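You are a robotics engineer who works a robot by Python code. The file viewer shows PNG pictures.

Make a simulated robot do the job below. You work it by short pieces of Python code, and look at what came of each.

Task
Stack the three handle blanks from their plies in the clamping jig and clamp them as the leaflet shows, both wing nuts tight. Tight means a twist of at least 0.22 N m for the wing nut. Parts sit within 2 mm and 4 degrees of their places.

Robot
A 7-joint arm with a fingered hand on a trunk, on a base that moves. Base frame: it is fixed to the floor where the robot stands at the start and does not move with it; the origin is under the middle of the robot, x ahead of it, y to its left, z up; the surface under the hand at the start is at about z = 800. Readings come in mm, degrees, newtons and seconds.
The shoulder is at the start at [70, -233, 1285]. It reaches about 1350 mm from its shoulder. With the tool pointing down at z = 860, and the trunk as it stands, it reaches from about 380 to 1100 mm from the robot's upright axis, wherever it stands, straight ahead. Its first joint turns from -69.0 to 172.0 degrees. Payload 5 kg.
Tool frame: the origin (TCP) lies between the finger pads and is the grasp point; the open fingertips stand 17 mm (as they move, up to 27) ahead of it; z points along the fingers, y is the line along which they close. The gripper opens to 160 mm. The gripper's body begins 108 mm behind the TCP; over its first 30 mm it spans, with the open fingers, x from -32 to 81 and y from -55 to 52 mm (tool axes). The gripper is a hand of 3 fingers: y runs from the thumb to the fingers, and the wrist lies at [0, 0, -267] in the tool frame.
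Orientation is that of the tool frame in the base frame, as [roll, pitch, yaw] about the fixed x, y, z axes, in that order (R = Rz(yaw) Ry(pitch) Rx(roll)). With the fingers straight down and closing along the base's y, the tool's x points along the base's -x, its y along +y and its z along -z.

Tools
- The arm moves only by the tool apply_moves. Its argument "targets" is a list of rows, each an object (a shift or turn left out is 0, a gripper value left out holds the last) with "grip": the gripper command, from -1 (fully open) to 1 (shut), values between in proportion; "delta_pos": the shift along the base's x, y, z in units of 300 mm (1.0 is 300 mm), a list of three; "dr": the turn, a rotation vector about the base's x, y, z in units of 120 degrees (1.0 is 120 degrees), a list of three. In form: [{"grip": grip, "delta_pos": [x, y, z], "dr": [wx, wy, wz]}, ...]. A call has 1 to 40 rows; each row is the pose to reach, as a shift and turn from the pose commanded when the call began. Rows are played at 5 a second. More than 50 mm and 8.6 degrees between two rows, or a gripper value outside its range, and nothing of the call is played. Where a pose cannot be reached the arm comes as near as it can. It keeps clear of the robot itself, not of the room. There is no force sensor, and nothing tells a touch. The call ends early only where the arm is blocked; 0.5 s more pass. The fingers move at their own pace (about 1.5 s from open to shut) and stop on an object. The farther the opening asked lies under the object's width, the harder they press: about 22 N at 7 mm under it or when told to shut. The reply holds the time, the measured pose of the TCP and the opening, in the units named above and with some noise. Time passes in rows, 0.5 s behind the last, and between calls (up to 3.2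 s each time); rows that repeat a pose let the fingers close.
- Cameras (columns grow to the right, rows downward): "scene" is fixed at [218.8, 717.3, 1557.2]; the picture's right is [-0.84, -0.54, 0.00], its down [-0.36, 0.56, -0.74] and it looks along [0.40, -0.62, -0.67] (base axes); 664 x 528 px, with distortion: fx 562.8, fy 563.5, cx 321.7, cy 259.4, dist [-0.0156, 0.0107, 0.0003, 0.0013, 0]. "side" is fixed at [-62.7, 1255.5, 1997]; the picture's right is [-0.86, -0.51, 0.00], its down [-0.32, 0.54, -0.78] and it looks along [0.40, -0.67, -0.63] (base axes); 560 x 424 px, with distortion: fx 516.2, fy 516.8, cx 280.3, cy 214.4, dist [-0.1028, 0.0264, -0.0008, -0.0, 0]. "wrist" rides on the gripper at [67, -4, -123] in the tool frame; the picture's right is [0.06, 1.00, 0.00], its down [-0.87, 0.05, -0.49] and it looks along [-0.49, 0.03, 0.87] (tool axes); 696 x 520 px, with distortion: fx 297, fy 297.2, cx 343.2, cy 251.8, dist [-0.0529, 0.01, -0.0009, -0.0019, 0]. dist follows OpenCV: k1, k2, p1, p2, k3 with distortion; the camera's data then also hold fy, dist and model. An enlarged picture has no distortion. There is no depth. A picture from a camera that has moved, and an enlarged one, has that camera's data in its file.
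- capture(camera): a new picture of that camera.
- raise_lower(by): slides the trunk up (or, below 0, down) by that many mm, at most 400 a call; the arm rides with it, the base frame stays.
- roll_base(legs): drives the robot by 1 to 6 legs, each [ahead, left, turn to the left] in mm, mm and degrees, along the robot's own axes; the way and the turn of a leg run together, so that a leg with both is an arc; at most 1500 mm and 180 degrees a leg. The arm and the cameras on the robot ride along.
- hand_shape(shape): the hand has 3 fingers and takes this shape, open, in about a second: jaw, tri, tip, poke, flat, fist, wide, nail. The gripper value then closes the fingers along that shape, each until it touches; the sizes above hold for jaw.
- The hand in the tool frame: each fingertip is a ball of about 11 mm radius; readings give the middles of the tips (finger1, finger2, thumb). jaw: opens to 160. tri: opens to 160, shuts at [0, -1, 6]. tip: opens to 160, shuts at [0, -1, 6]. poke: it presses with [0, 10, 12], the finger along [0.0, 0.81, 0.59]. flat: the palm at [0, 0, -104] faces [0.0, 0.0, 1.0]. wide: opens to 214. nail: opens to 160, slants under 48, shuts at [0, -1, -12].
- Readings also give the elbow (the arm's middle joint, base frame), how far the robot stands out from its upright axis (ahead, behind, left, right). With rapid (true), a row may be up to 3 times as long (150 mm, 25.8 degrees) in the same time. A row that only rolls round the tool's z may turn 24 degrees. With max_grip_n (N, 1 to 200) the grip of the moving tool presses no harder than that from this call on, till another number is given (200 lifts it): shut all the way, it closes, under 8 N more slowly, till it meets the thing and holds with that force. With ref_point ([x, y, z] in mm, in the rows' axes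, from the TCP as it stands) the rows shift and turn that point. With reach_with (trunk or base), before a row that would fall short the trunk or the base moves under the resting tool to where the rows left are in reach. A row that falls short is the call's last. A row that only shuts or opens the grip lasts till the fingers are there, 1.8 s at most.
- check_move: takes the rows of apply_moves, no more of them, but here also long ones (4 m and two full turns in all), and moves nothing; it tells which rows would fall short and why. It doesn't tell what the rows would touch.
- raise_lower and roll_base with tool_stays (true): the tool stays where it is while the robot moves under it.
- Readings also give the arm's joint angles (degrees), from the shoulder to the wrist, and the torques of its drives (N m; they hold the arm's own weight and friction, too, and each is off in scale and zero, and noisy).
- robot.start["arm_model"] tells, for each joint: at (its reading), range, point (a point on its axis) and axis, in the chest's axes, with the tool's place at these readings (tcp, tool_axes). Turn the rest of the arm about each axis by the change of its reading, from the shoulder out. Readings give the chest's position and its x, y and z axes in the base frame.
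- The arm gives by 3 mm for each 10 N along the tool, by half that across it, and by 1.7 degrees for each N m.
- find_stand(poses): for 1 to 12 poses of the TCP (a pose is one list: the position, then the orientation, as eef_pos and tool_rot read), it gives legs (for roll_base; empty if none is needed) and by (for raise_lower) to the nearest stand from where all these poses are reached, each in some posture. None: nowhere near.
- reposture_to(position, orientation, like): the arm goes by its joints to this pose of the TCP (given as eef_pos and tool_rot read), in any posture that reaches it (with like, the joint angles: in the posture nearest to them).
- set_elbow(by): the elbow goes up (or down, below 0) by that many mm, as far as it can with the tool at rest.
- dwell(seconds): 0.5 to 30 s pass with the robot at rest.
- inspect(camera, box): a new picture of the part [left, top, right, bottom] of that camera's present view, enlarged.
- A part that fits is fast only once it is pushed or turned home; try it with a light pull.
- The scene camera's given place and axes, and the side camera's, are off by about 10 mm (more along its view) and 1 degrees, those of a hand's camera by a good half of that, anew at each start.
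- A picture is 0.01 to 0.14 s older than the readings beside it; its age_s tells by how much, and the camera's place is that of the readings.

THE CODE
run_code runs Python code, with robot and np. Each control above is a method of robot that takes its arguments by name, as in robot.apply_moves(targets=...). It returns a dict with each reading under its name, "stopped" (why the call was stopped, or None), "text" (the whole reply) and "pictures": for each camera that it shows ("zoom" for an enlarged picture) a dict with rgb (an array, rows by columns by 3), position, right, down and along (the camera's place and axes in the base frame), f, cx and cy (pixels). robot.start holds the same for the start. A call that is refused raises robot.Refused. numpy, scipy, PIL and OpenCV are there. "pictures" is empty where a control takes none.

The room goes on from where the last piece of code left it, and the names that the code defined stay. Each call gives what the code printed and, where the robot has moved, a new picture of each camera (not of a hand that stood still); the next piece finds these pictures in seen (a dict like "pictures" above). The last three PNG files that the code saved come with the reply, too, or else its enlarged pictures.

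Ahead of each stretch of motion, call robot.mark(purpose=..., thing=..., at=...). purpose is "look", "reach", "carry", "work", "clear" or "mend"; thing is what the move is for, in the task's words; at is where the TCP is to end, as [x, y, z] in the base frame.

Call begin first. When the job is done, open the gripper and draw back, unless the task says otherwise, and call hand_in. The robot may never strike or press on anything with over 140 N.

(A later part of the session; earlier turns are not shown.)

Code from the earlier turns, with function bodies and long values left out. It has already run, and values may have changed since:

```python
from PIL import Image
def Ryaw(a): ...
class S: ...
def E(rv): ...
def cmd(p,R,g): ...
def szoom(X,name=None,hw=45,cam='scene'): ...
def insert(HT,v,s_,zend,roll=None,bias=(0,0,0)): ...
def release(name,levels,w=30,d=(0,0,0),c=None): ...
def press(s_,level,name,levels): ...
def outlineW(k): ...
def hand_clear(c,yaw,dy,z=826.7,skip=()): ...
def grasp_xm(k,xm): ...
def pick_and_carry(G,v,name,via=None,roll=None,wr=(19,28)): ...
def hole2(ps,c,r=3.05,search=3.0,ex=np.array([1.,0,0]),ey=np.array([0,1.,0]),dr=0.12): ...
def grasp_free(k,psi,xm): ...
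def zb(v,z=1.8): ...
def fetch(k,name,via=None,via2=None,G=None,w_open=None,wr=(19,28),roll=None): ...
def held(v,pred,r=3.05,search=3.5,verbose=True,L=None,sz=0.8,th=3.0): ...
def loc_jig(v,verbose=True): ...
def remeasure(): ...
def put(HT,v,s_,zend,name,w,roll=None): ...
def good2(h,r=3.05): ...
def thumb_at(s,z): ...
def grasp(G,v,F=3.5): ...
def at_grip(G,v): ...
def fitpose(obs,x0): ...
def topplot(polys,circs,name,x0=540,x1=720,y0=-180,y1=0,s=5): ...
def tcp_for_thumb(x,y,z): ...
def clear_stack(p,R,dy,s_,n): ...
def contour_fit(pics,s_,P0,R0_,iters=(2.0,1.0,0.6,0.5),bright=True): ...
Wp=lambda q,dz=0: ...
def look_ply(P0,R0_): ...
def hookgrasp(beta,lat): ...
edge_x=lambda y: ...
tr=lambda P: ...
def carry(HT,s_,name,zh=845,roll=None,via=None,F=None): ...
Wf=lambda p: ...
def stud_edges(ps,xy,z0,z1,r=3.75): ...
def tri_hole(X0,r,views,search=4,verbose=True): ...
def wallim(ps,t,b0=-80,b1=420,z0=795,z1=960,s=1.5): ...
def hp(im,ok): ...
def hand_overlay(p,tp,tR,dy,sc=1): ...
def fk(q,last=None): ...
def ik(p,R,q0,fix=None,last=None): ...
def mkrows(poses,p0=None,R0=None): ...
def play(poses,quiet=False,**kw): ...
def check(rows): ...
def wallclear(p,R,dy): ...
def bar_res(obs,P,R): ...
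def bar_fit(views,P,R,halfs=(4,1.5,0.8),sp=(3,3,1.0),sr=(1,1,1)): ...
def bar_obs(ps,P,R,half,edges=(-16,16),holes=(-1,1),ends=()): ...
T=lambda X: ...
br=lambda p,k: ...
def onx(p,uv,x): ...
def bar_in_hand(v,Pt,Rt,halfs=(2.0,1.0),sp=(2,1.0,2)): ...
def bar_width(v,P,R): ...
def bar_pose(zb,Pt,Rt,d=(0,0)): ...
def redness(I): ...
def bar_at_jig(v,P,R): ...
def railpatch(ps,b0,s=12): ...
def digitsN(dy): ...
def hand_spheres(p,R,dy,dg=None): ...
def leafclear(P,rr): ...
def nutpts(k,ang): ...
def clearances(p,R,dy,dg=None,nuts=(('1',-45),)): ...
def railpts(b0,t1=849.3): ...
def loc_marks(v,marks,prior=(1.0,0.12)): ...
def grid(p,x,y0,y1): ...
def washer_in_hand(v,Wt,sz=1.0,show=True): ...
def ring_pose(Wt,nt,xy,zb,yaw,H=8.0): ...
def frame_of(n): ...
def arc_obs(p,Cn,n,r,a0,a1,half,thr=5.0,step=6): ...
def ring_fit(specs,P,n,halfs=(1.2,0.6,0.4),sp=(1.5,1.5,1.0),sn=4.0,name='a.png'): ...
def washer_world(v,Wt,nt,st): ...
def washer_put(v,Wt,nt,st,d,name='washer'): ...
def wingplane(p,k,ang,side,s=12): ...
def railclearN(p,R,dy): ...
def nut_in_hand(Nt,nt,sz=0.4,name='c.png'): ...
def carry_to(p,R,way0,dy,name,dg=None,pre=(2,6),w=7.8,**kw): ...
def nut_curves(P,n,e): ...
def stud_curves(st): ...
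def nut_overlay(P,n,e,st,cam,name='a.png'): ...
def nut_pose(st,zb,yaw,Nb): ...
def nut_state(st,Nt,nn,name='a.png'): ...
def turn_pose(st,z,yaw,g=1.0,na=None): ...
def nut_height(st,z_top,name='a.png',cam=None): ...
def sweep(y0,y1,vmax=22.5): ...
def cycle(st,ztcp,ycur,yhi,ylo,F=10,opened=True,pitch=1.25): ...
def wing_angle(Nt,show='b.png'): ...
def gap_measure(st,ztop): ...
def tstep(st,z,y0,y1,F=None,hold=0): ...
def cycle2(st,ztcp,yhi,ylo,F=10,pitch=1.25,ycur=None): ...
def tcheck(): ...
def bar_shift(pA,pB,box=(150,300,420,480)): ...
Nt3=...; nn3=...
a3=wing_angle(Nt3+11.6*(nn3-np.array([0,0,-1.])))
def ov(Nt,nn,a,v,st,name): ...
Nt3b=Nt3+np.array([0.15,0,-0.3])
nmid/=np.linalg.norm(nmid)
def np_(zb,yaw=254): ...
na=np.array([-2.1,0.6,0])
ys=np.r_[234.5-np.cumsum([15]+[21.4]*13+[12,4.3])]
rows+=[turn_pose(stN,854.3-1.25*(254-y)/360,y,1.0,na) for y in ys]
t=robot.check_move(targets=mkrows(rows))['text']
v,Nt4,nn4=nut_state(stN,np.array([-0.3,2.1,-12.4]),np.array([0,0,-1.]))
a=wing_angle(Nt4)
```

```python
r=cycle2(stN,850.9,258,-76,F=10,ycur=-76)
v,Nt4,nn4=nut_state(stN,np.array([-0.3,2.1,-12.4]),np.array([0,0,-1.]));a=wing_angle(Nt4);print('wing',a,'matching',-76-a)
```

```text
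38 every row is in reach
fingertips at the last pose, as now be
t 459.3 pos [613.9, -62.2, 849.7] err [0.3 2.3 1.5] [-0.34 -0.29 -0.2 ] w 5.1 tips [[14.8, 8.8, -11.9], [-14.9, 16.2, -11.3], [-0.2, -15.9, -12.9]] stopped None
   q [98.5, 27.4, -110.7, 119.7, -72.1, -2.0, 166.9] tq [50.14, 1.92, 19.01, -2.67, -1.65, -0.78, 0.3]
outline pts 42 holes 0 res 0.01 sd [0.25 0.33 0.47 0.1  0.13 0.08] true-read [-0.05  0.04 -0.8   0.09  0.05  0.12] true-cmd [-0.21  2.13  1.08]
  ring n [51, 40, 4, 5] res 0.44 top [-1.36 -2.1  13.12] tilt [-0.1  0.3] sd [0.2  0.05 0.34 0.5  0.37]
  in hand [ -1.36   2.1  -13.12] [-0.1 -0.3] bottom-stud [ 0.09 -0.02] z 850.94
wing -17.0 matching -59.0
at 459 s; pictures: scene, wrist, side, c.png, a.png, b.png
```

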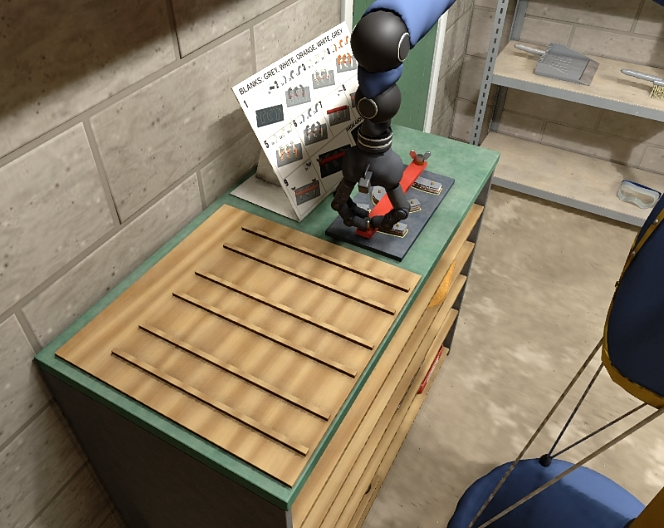

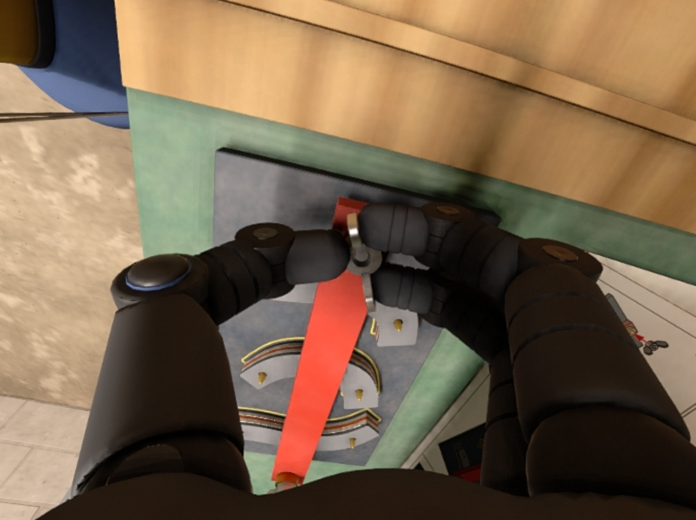

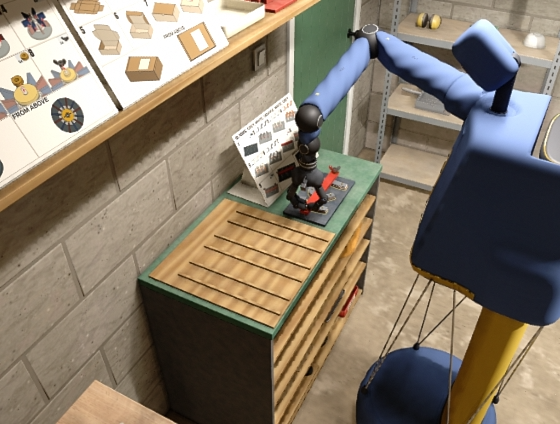

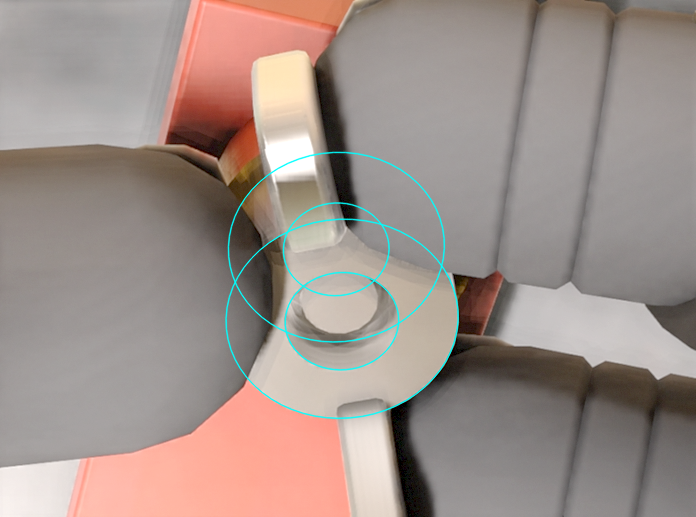

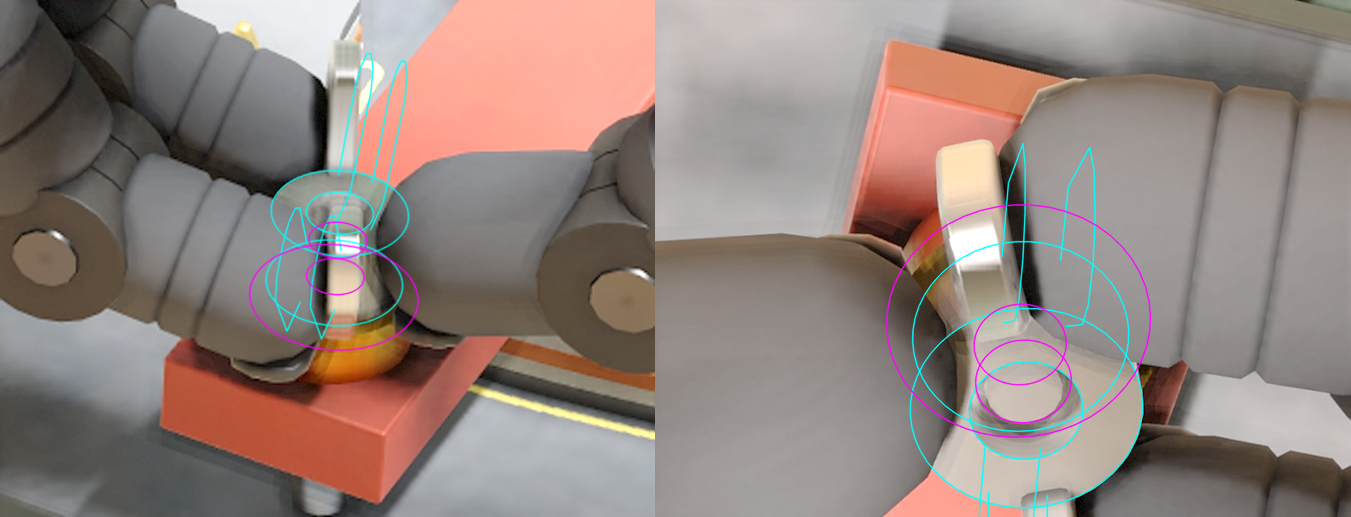

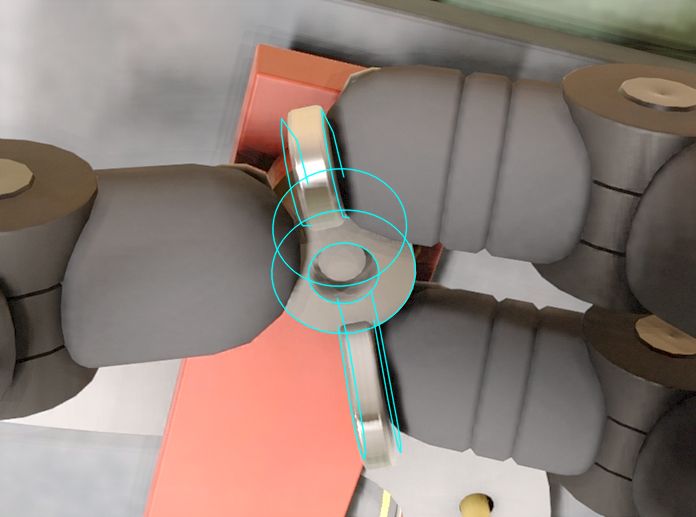

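```python
r=cycle2(stN,849.9,134,-76,F=10,ycur=-76)
v,Nt4,nn4=nut_state(stN,np.array([-0.3,2.1,-12.4]),np.array([0,0,-1.]));a=wing_angle(Nt4);print('wing',a,'matching',-76-a)
pF0=szoom([*stF,846],hw=14);pNa=szoom([*stN,846],hw=14)
Image.fromarray(np.hstack([pNa['rgb'],pF0['rgb']])).save('c.png')
```

```text
26 every row is in reach
fingertips at the last pose, as now be
t 468.4 pos [613.4, -63.8, 847.7] err [-0.2  0.7  0. ] [ 0.12 -0.07 -0.3 ] w 6.3 tips [[15.1, 15.1, -11.9], [-15.5, 10.5, -12.3], [-0.2, -15.9, -12.9]] stopped None
   q [97.8, 27.9, -110.2, 119.6, -72.3, -2.4, 166.4] tq [51.16, -1.07, 23.33, -3.07, 0.05, -1.21, 0.3]
outline pts 46 holes 0 res 0.01 sd [0.24 0.3  0.44 0.09 0.12 0.08] true-read [ 0.44 -0.21  0.66  0.01 -0.01  0.02] true-cmd [0.43 0.16 1.11]
  ring n [53, 39, 17, 1] res 0.4 top [ 0.61 -2.05 12.55] tilt [1.1 0.1] sd [0.12 0.03 0.21 0.43 0.31]
  in hand [  0.61   2.05 -12.55] [ 1.1 -0.1] bottom-stud [ 0.25 -0.34] z 849.84
wing 7.0 matching -83.0
at 468 s; pictures: scene, wrist, side, a.png, b.png, c.png
```

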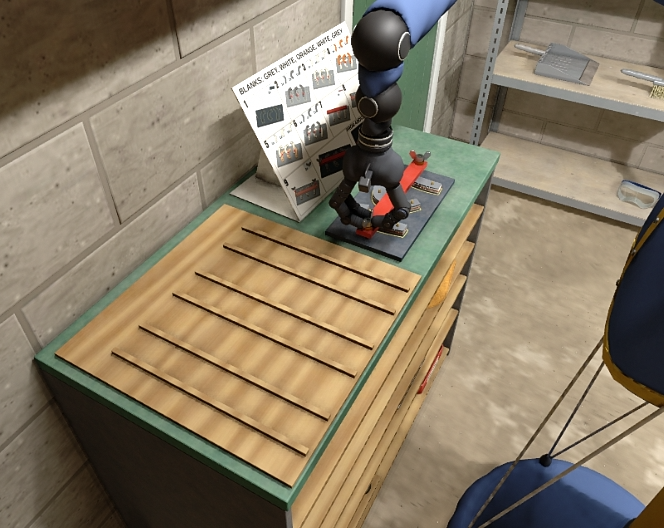

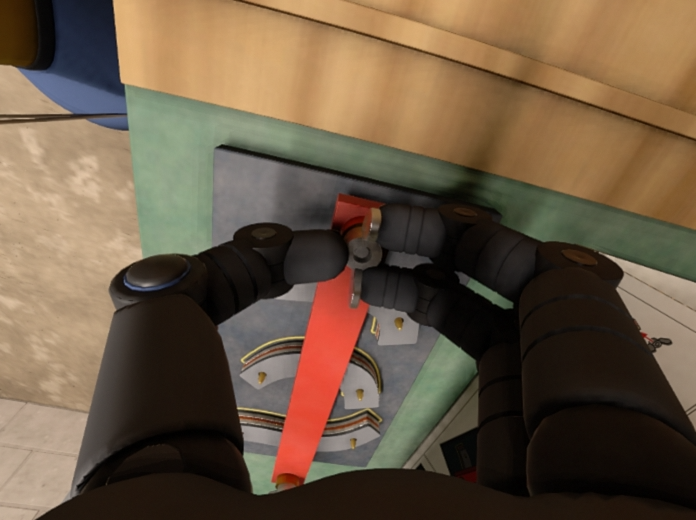

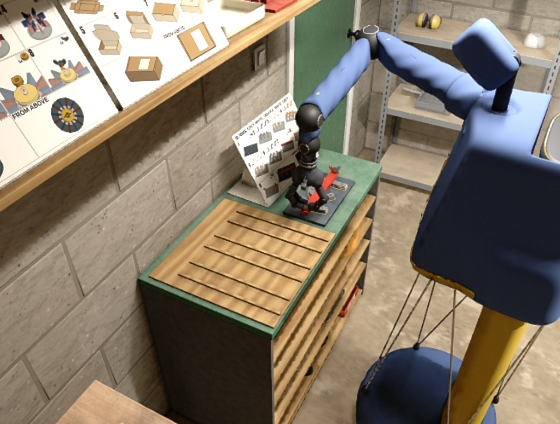

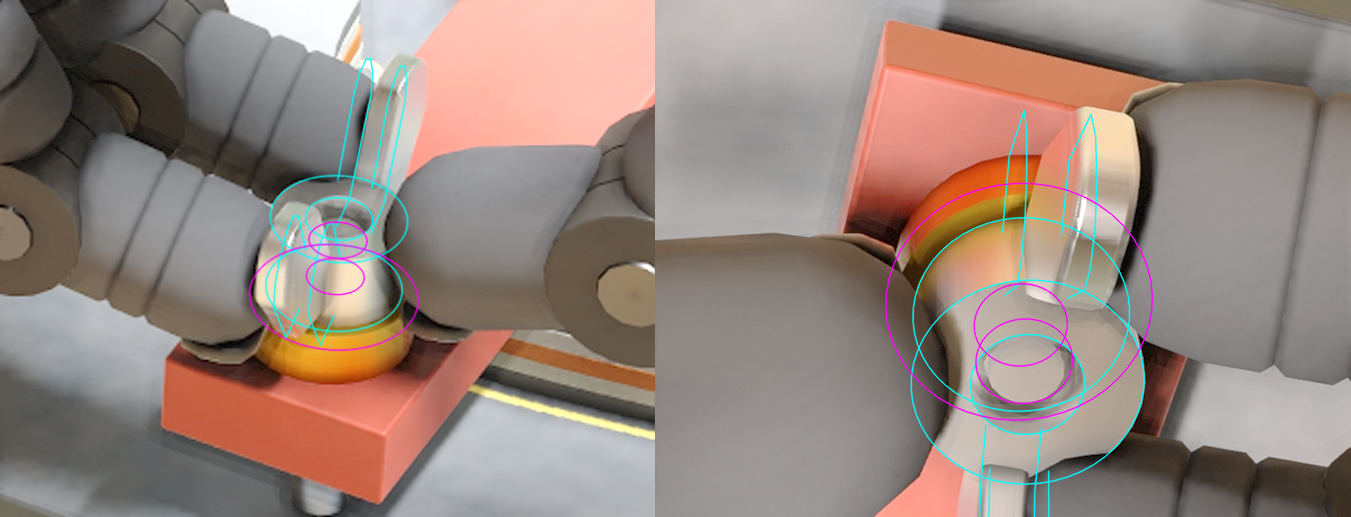

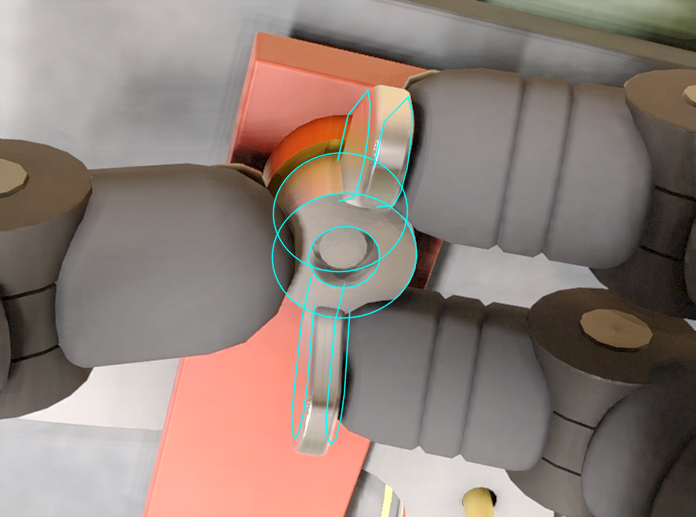

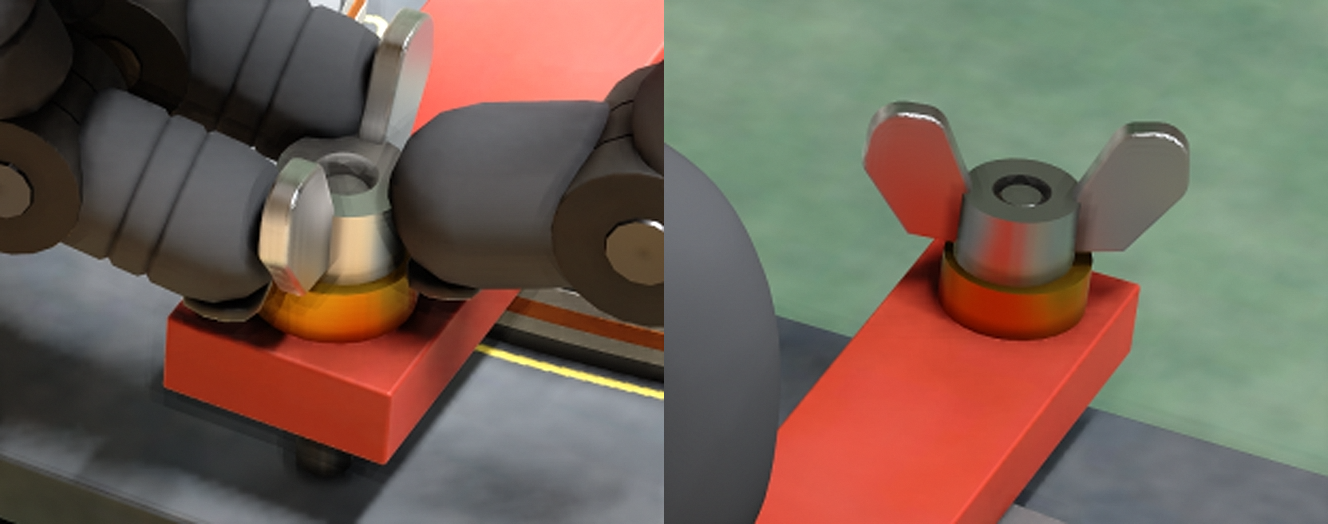

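```python
r=cycle2(stN,849.8,258,15,F=14,ycur=-76)
v,Nt4,nn4=nut_state(stN,np.array([-0.3,2.1,-11.6]),np.array([0,0,-1.]));a=wing_angle(Nt4);print('wing',a,'matching',15-a)
def ncheck():
    pF1=szoom([*stF,846],hw=14);pNa=szoom([*stN,846],hw=14)
    print('far end px',bar_shift(pF0,pF1,(300,270,490,480)))
    Image.fromarray(np.hstack([pNa['rgb'],pF1['rgb']])).save('c.png')
ncheck()
```

```text
34 every row is in reach
fingertips at the last pose, as now be
t 478.9 pos [614.9, -65.3, 847.7] err [-1.1  1.1  0.2] [ 0.27 -0.24  0.  ] w 5.5 tips [[15.5, 8.5, -12.0], [-14.9, 16.4, -11.7], [-0.2, -14.3, -14.1]] stopped None
   q [100.4, 27.3, -113.4, 119.9, -69.3, -1.5, 75.6] tq [51.82, -0.61, 22.65, -5.14, 0.95, -2.02, 0.45]
outline pts 64 holes 0 res 0.01 sd [0.14 0.08 0.35 0.13 0.11 0.05] true-read [ 0.39 -0.14  0.52 -0.06  0.    0.07] true-cmd [-0.69  0.51  1.35]
  ring n [49, 32, 4, 4] res 0.34 top [-1.36 -2.71 11.72] tilt [-0.4  1.1] sd [0.16 0.04 0.28 0.49 0.31]
  in hand [ -1.36   2.71 -11.72] [-0.4 -1.1] bottom-stud [0.06 0.41] z 849.04
wing -15.0 matching 30.0
far end px [ 11.060309 -11.483443]
at 479 s; pictures: scene, wrist, side, a.png, b.png, c.png
```

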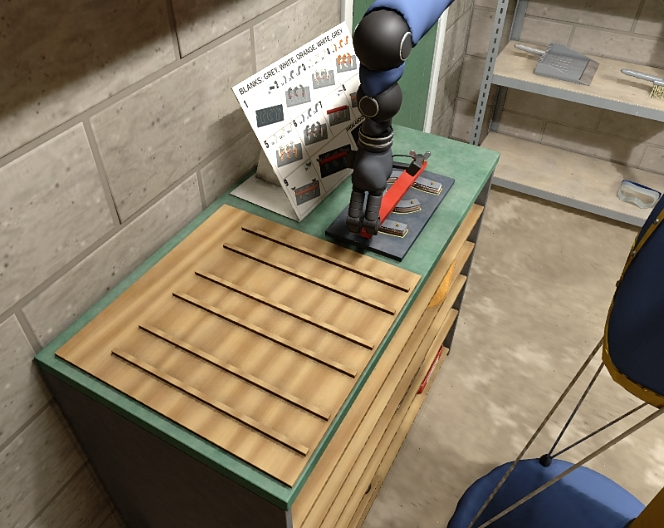

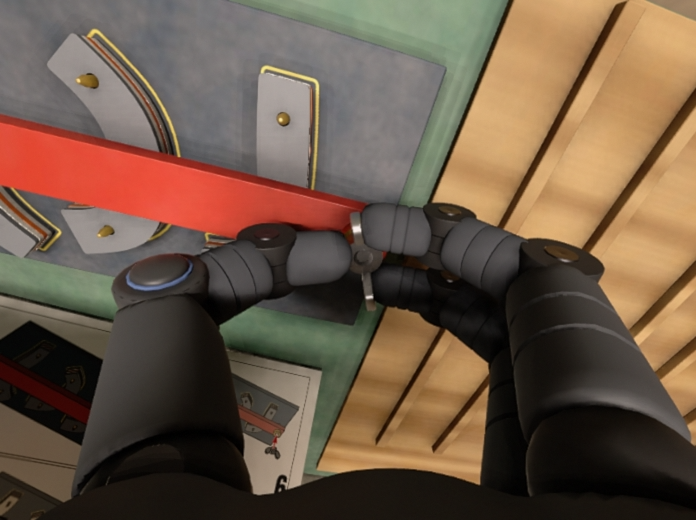

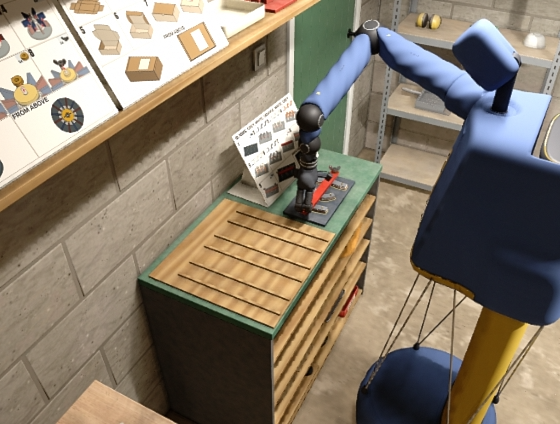

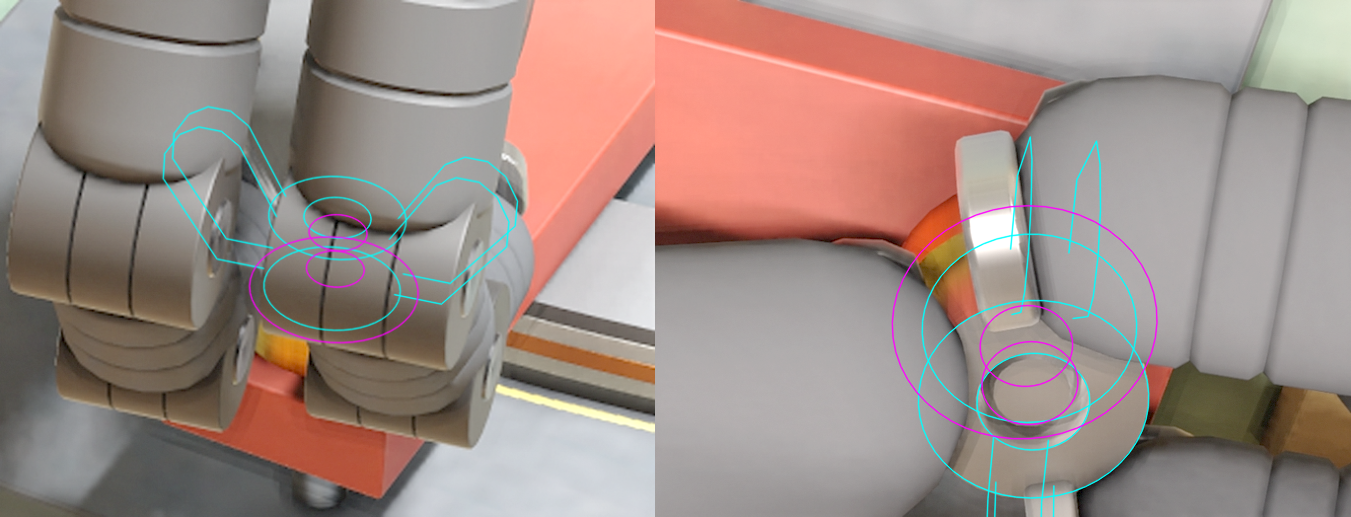

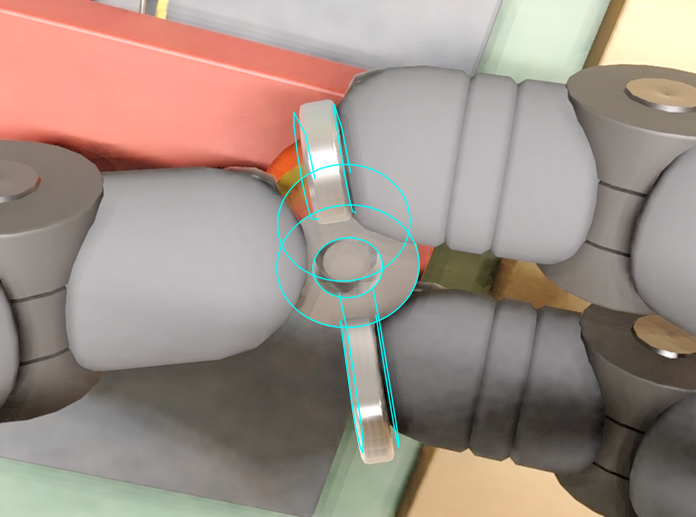

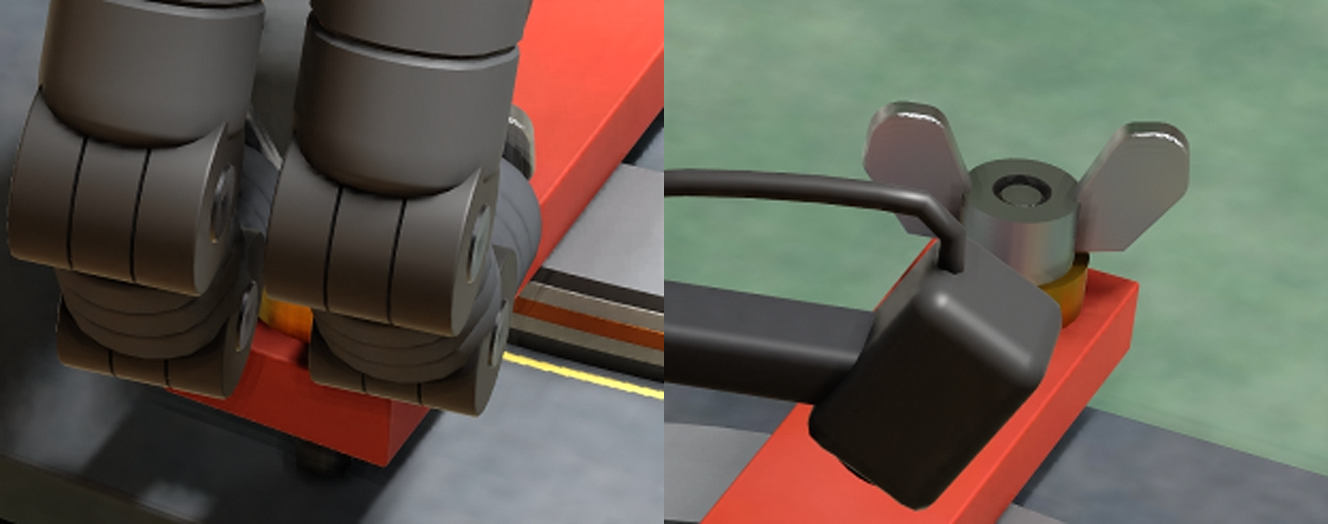

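```python
r=tstep(stN,848.9,15,-30)
a=wing_angle(Nt4);print('wing',a,'matching',-30-a);ncheck()
```

```text
t 480.3 pos [613.2, -63.9, 848.7] err [-1.2  2.1  1.5] [-0.37 -0.25 -0.2 ] w 5.6 tips [[14.8, 8.0, -13.0], [-14.9, 16.4, -11.7], [-0.2, -14.3, -14.1]] stopped None
   q [98.3, 27.6, -110.8, 119.7, -72.2, -2.3, 120.7] tq [52.77, 3.76, 19.71, -4.18, -1.34, -2.02, 0.58]
wing -14.0 matching -16.0
far end px [-1.0404762 -1.9266165]
at 480 s; pictures: scene, wrist, side, b.png, c.png
```

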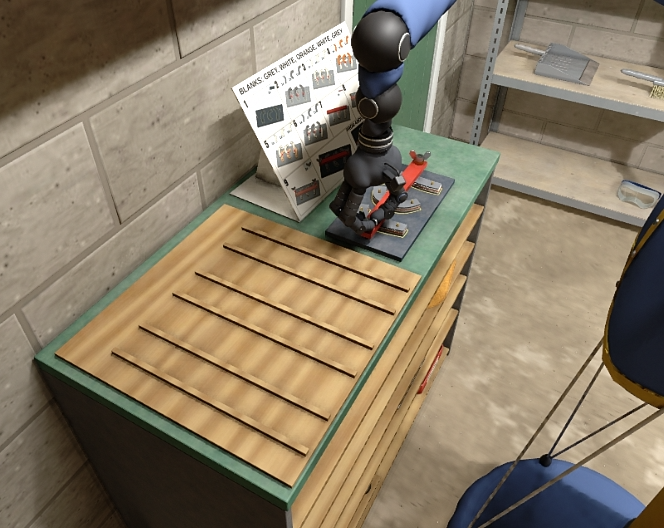

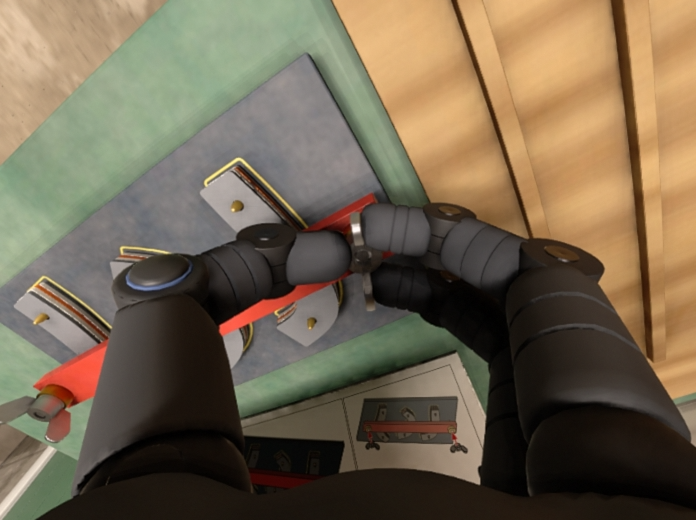

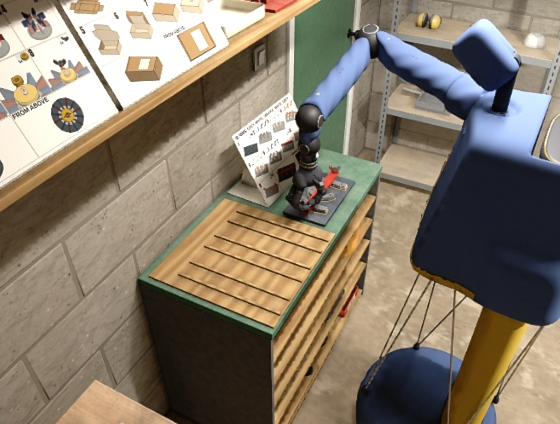

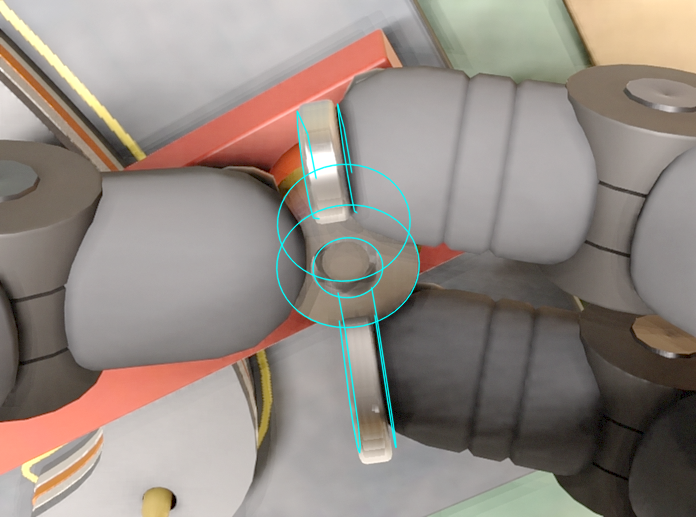

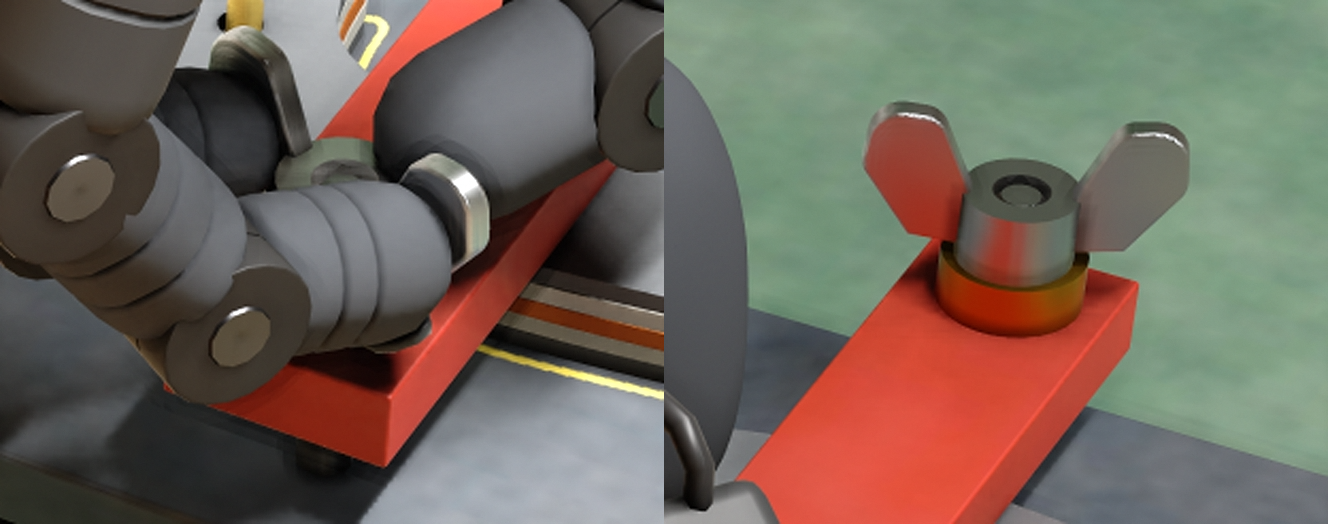

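```python
r=tstep(stN,848.75,-30,-76)
a=wing_angle(Nt4);print('wing',a,'matching',-76-a);ncheck()
```

```text
t 481.9 pos [613.7, -61.8, 849.2] err [0.1 2.7 2.1] [-0.15 -0.24 -0.1 ] w 5.4 tips [[15.7, 7.3, -12.1], [-14.9, 16.4, -11.7], [-0.2, -14.3, -14.1]] stopped None
   q [98.8, 27.3, -111.4, 119.7, -71.4, -2.1, 166.7] tq [50.58, 2.08, 18.99, -1.93, -2.35, -0.67, 0.39]
wing -14.0 matching -62.0
far end px [-1.0365276 -1.9297092]
at 482 s; pictures: scene, wrist, side, b.png, c.png
```

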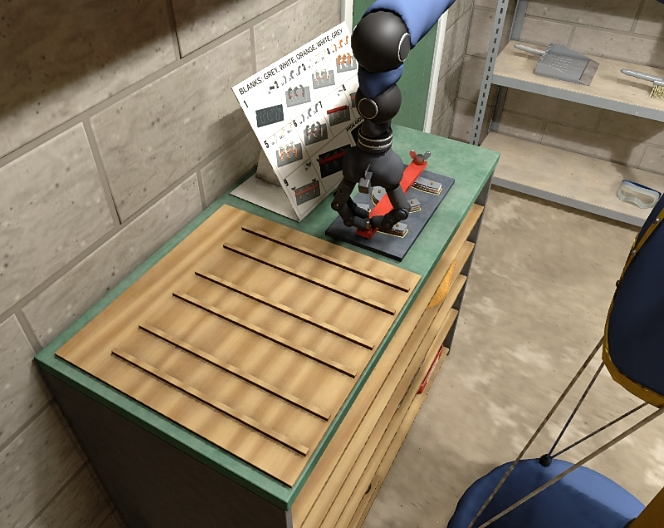

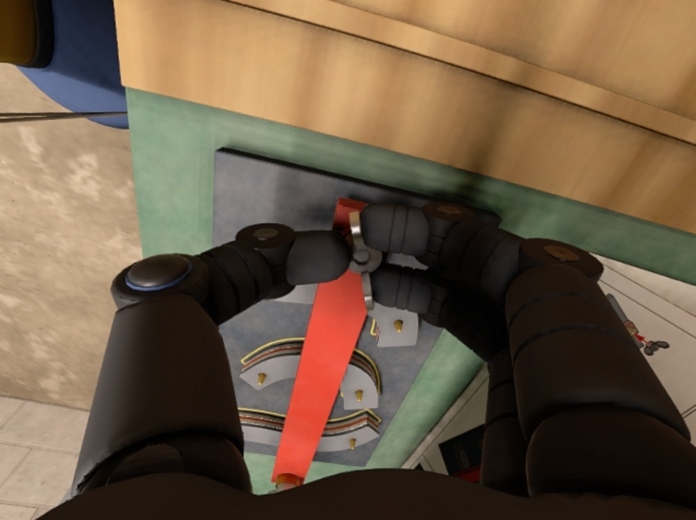

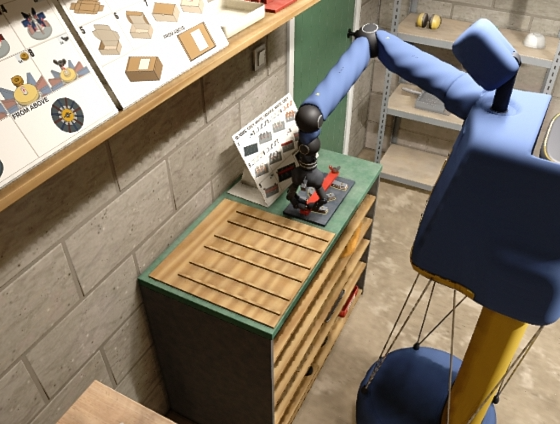

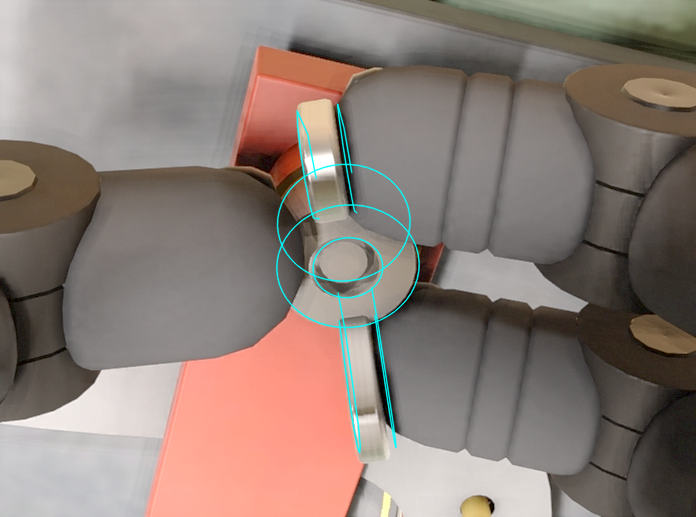

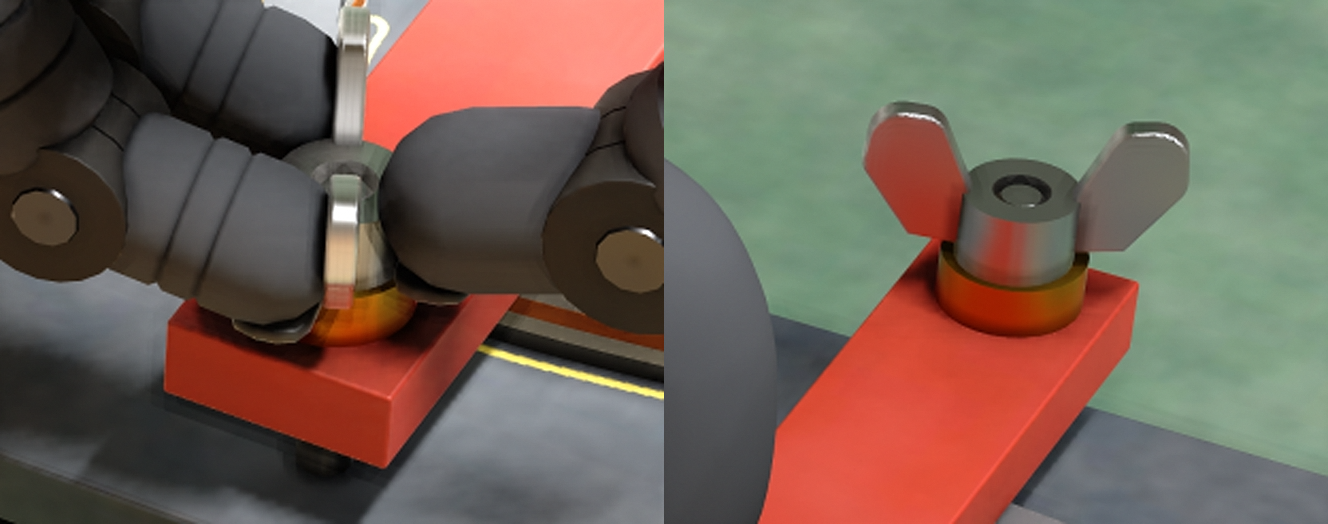

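```python
r=cycle2(stN,848.9,119,0,F=20,ycur=-76)
v,Nt4,nn4=nut_state(stN,np.array([-0.3,2.1,-11.4]),np.array([0,0,-1.]));a=wing_angle(Nt4);print('wing',a,'matching',0-a);ncheck()
```

```text
21 every row is in reach
fingertips at the last pose, as now be
t 489.8 pos [614.0, -65.6, 847.8] err [-1.5  0.8  0.8] [ 0.1 -0.3  0.2] w 5.2 tips [[15.3, 10.9, -13.3], [-15.1, 13.4, -11.0], [-0.2, -14.3, -14.1]] stopped None
   q [102.8, 26.3, -116.4, 120.2, -66.6, -0.7, 91.0] tq [51.67, -0.03, 19.96, -4.49, -0.15, -1.45, 0.36]
outline pts 68 holes 0 res 0.02 sd [0.13 0.07 0.34 0.1  0.1  0.05] true-read [ 0.63  0.01 -0.13  0.02  0.03 -0.  ] true-cmd [-0.76  0.51  0.83]
  ring n [53, 25, 9, 3] res 0.46 top [-1.82 -3.03 10.95] tilt [-2.2  3.4] sd [0.18 0.04 0.33 0.47 0.29]
  in hand [ -1.82   3.03 -10.95] [-2.2 -3.4] bottom-stud [0.3  0.97] z 847.3
wing -7.0 matching 7.0
far end px [  9.169717 -13.023914]
at 490 s; pictures: scene, wrist, side, a.png, b.png, c.png
```

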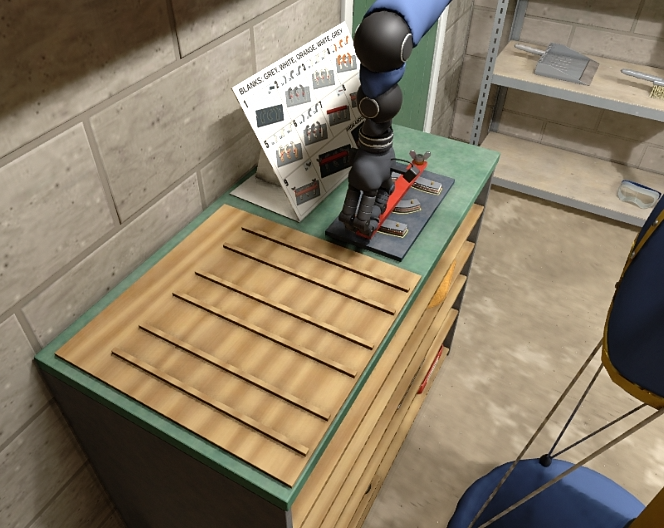

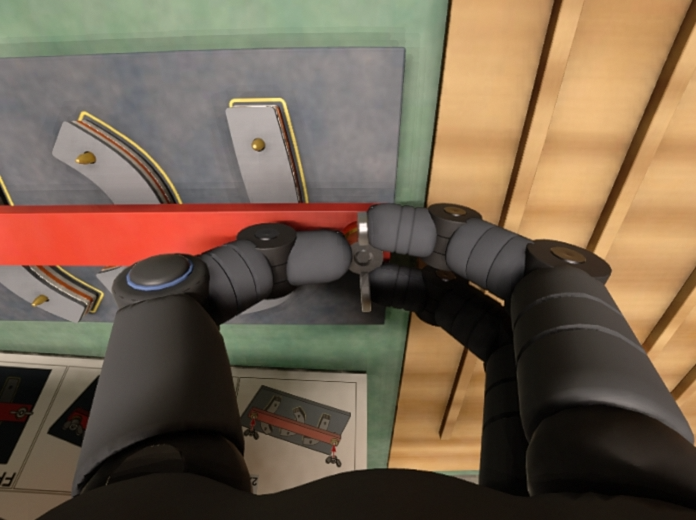

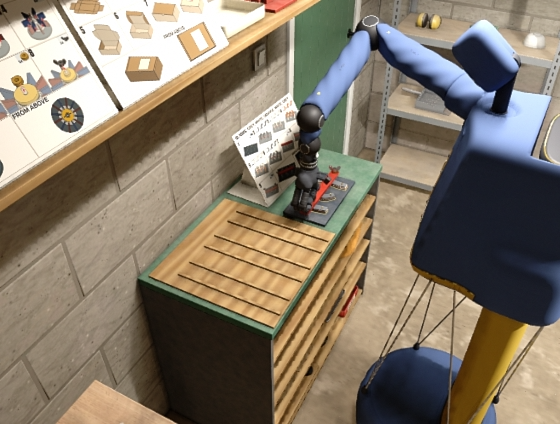

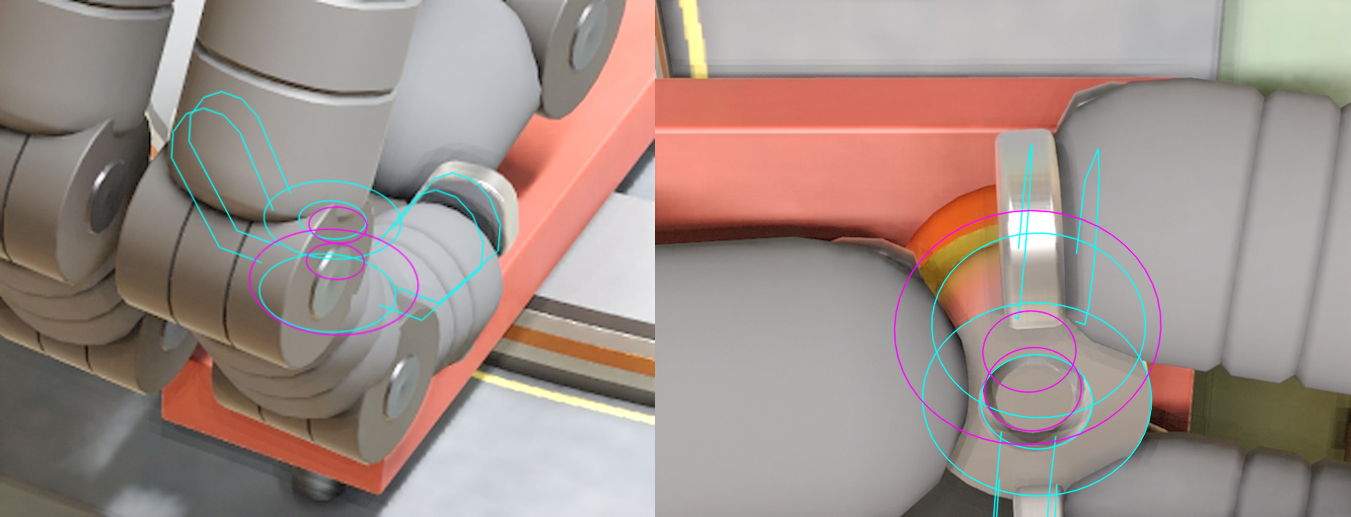

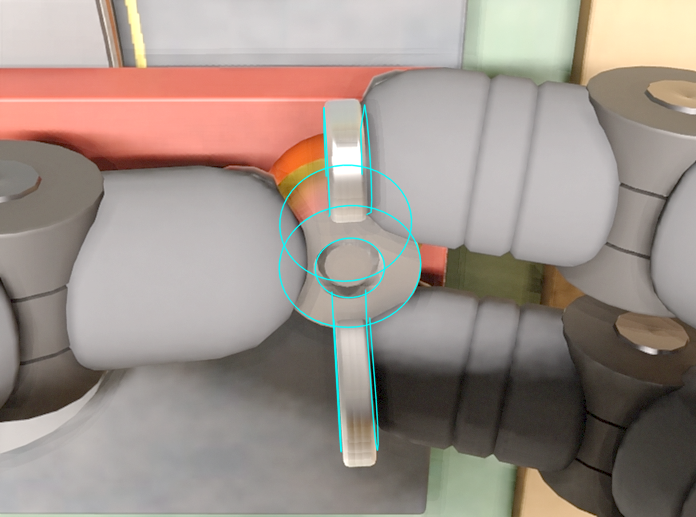

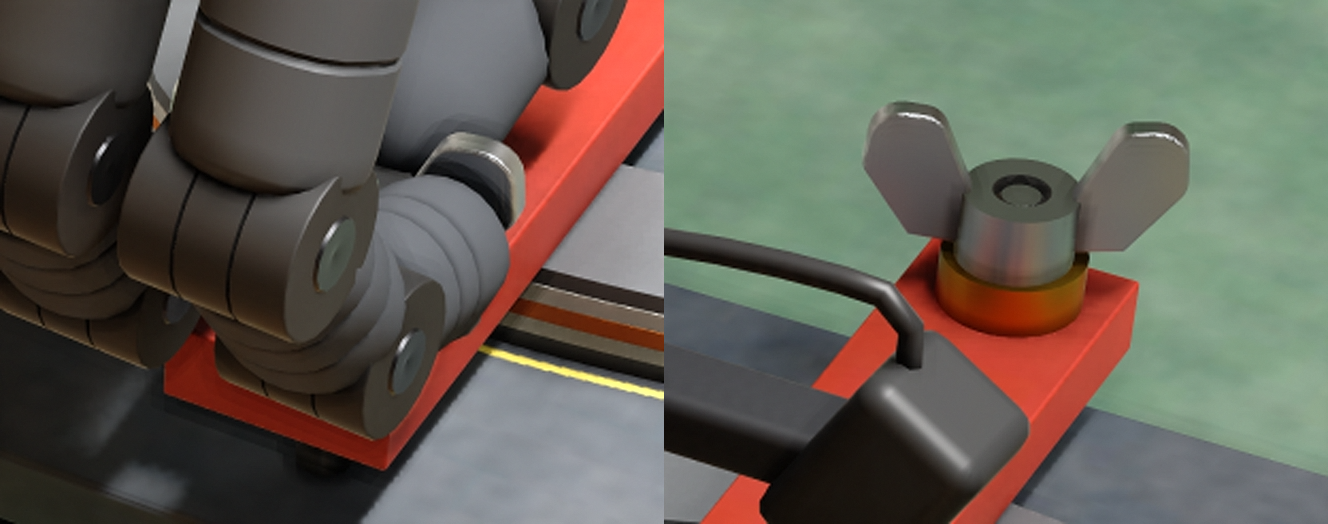

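```python
r=tstep(stN,848.5,0,-38)
a=wing_angle(Nt4);print('wing',a,'matching',-38-a);ncheck()
```

```text
t 490.9 pos [612.8, -64.4, 847.7] err [-1.4  1.4  0.8] [-0.2 -0.1 -0.2] w 4.7 tips [[14.6, 9.7, -13.9], [-15.1, 13.4, -11.0], [-0.2, -14.3, -14.1]] stopped None
   q [100.6, 26.8, -113.6, 119.9, -69.4, -1.4, 129.1] tq [51.11, 1.26, 20.13, -3.43, -0.97, -1.55, 0.67]
wing -8.0 matching -30.0
far end px [-1.0246236 -2.1302626]
at 491 s; pictures: scene, wrist, side, b.png, c.png
```

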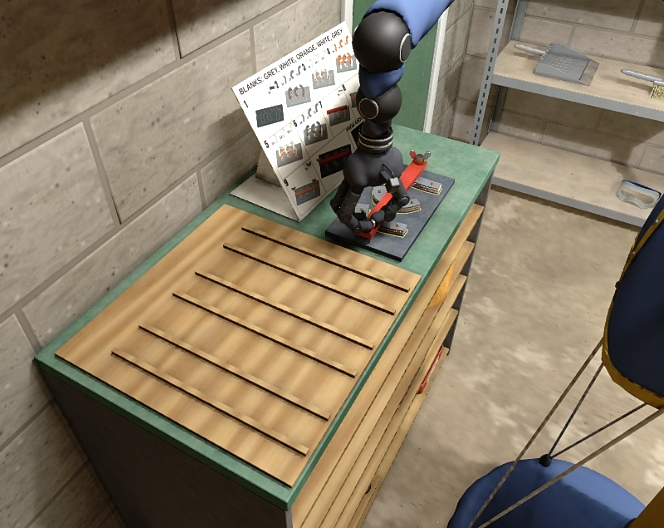

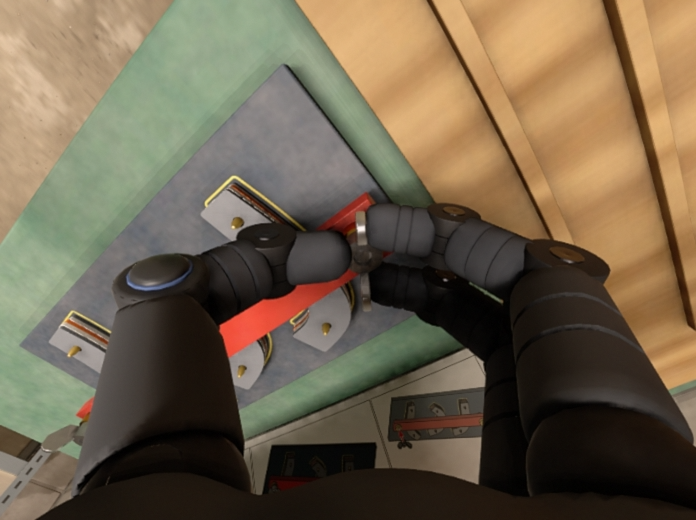

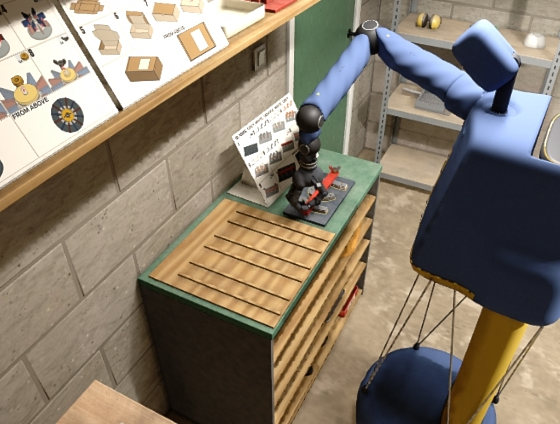

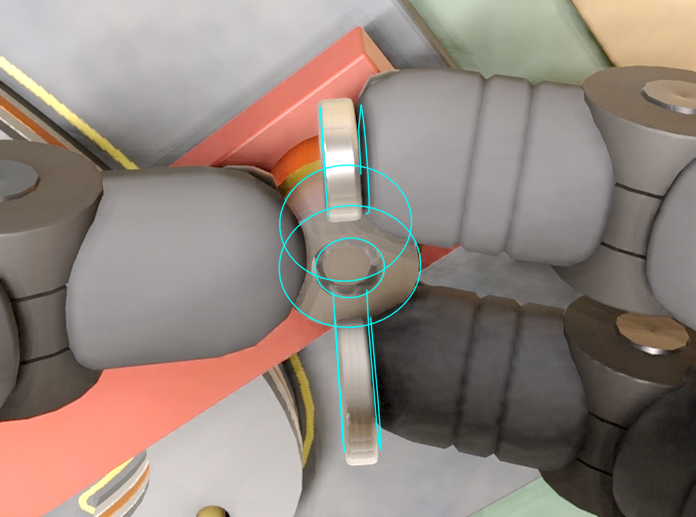

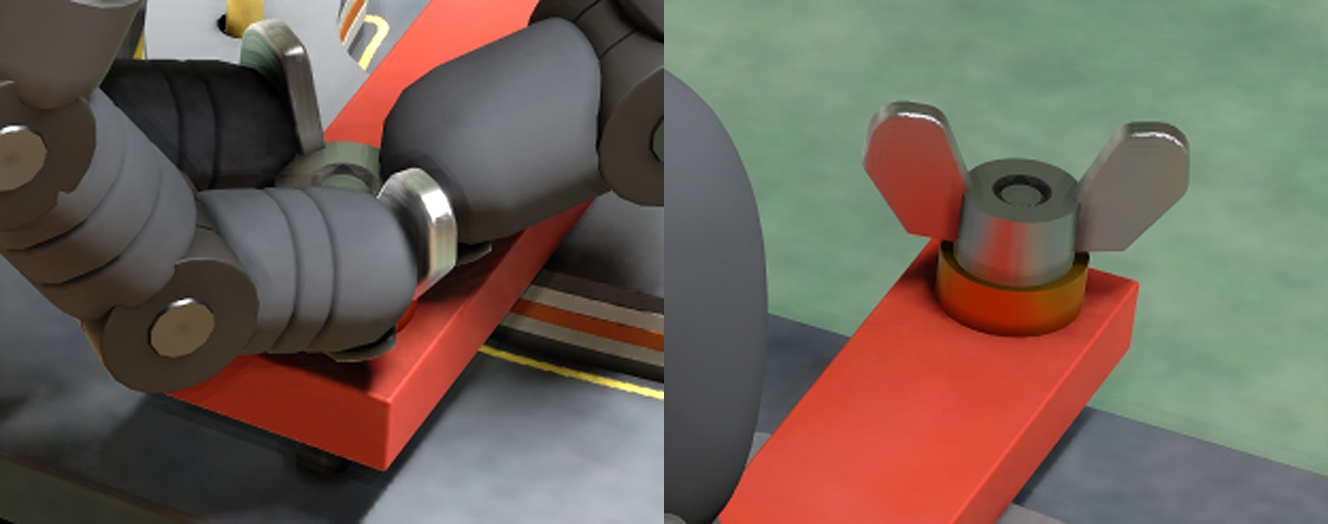

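```python
r=tstep(stN,848.4,-38,-58)
a=wing_angle(Nt4);print('wing',a,'matching',-58-a);ncheck()
```

```text
t 491.7 pos [613.5, -63.9, 846.4] err [-0.3  1.3 -0.4] [-0.36  0.01  0.2 ] w 4.9 tips [[14.6, 9.7, -13.9], [-15.1, 13.4, -11.0], [-0.2, -14.3, -14.1]] stopped None
   q [99.8, 27.0, -112.6, 119.7, -70.5, -1.4, 148.6] tq [51.56, 3.48, 18.2, -4.91, -2.47, -1.86, 0.4]
wing -10.0 matching -48.0
far end px [-1.0238159 -2.1785736]
at 492 s; pictures: scene, wrist, side, b.png, c.png
```

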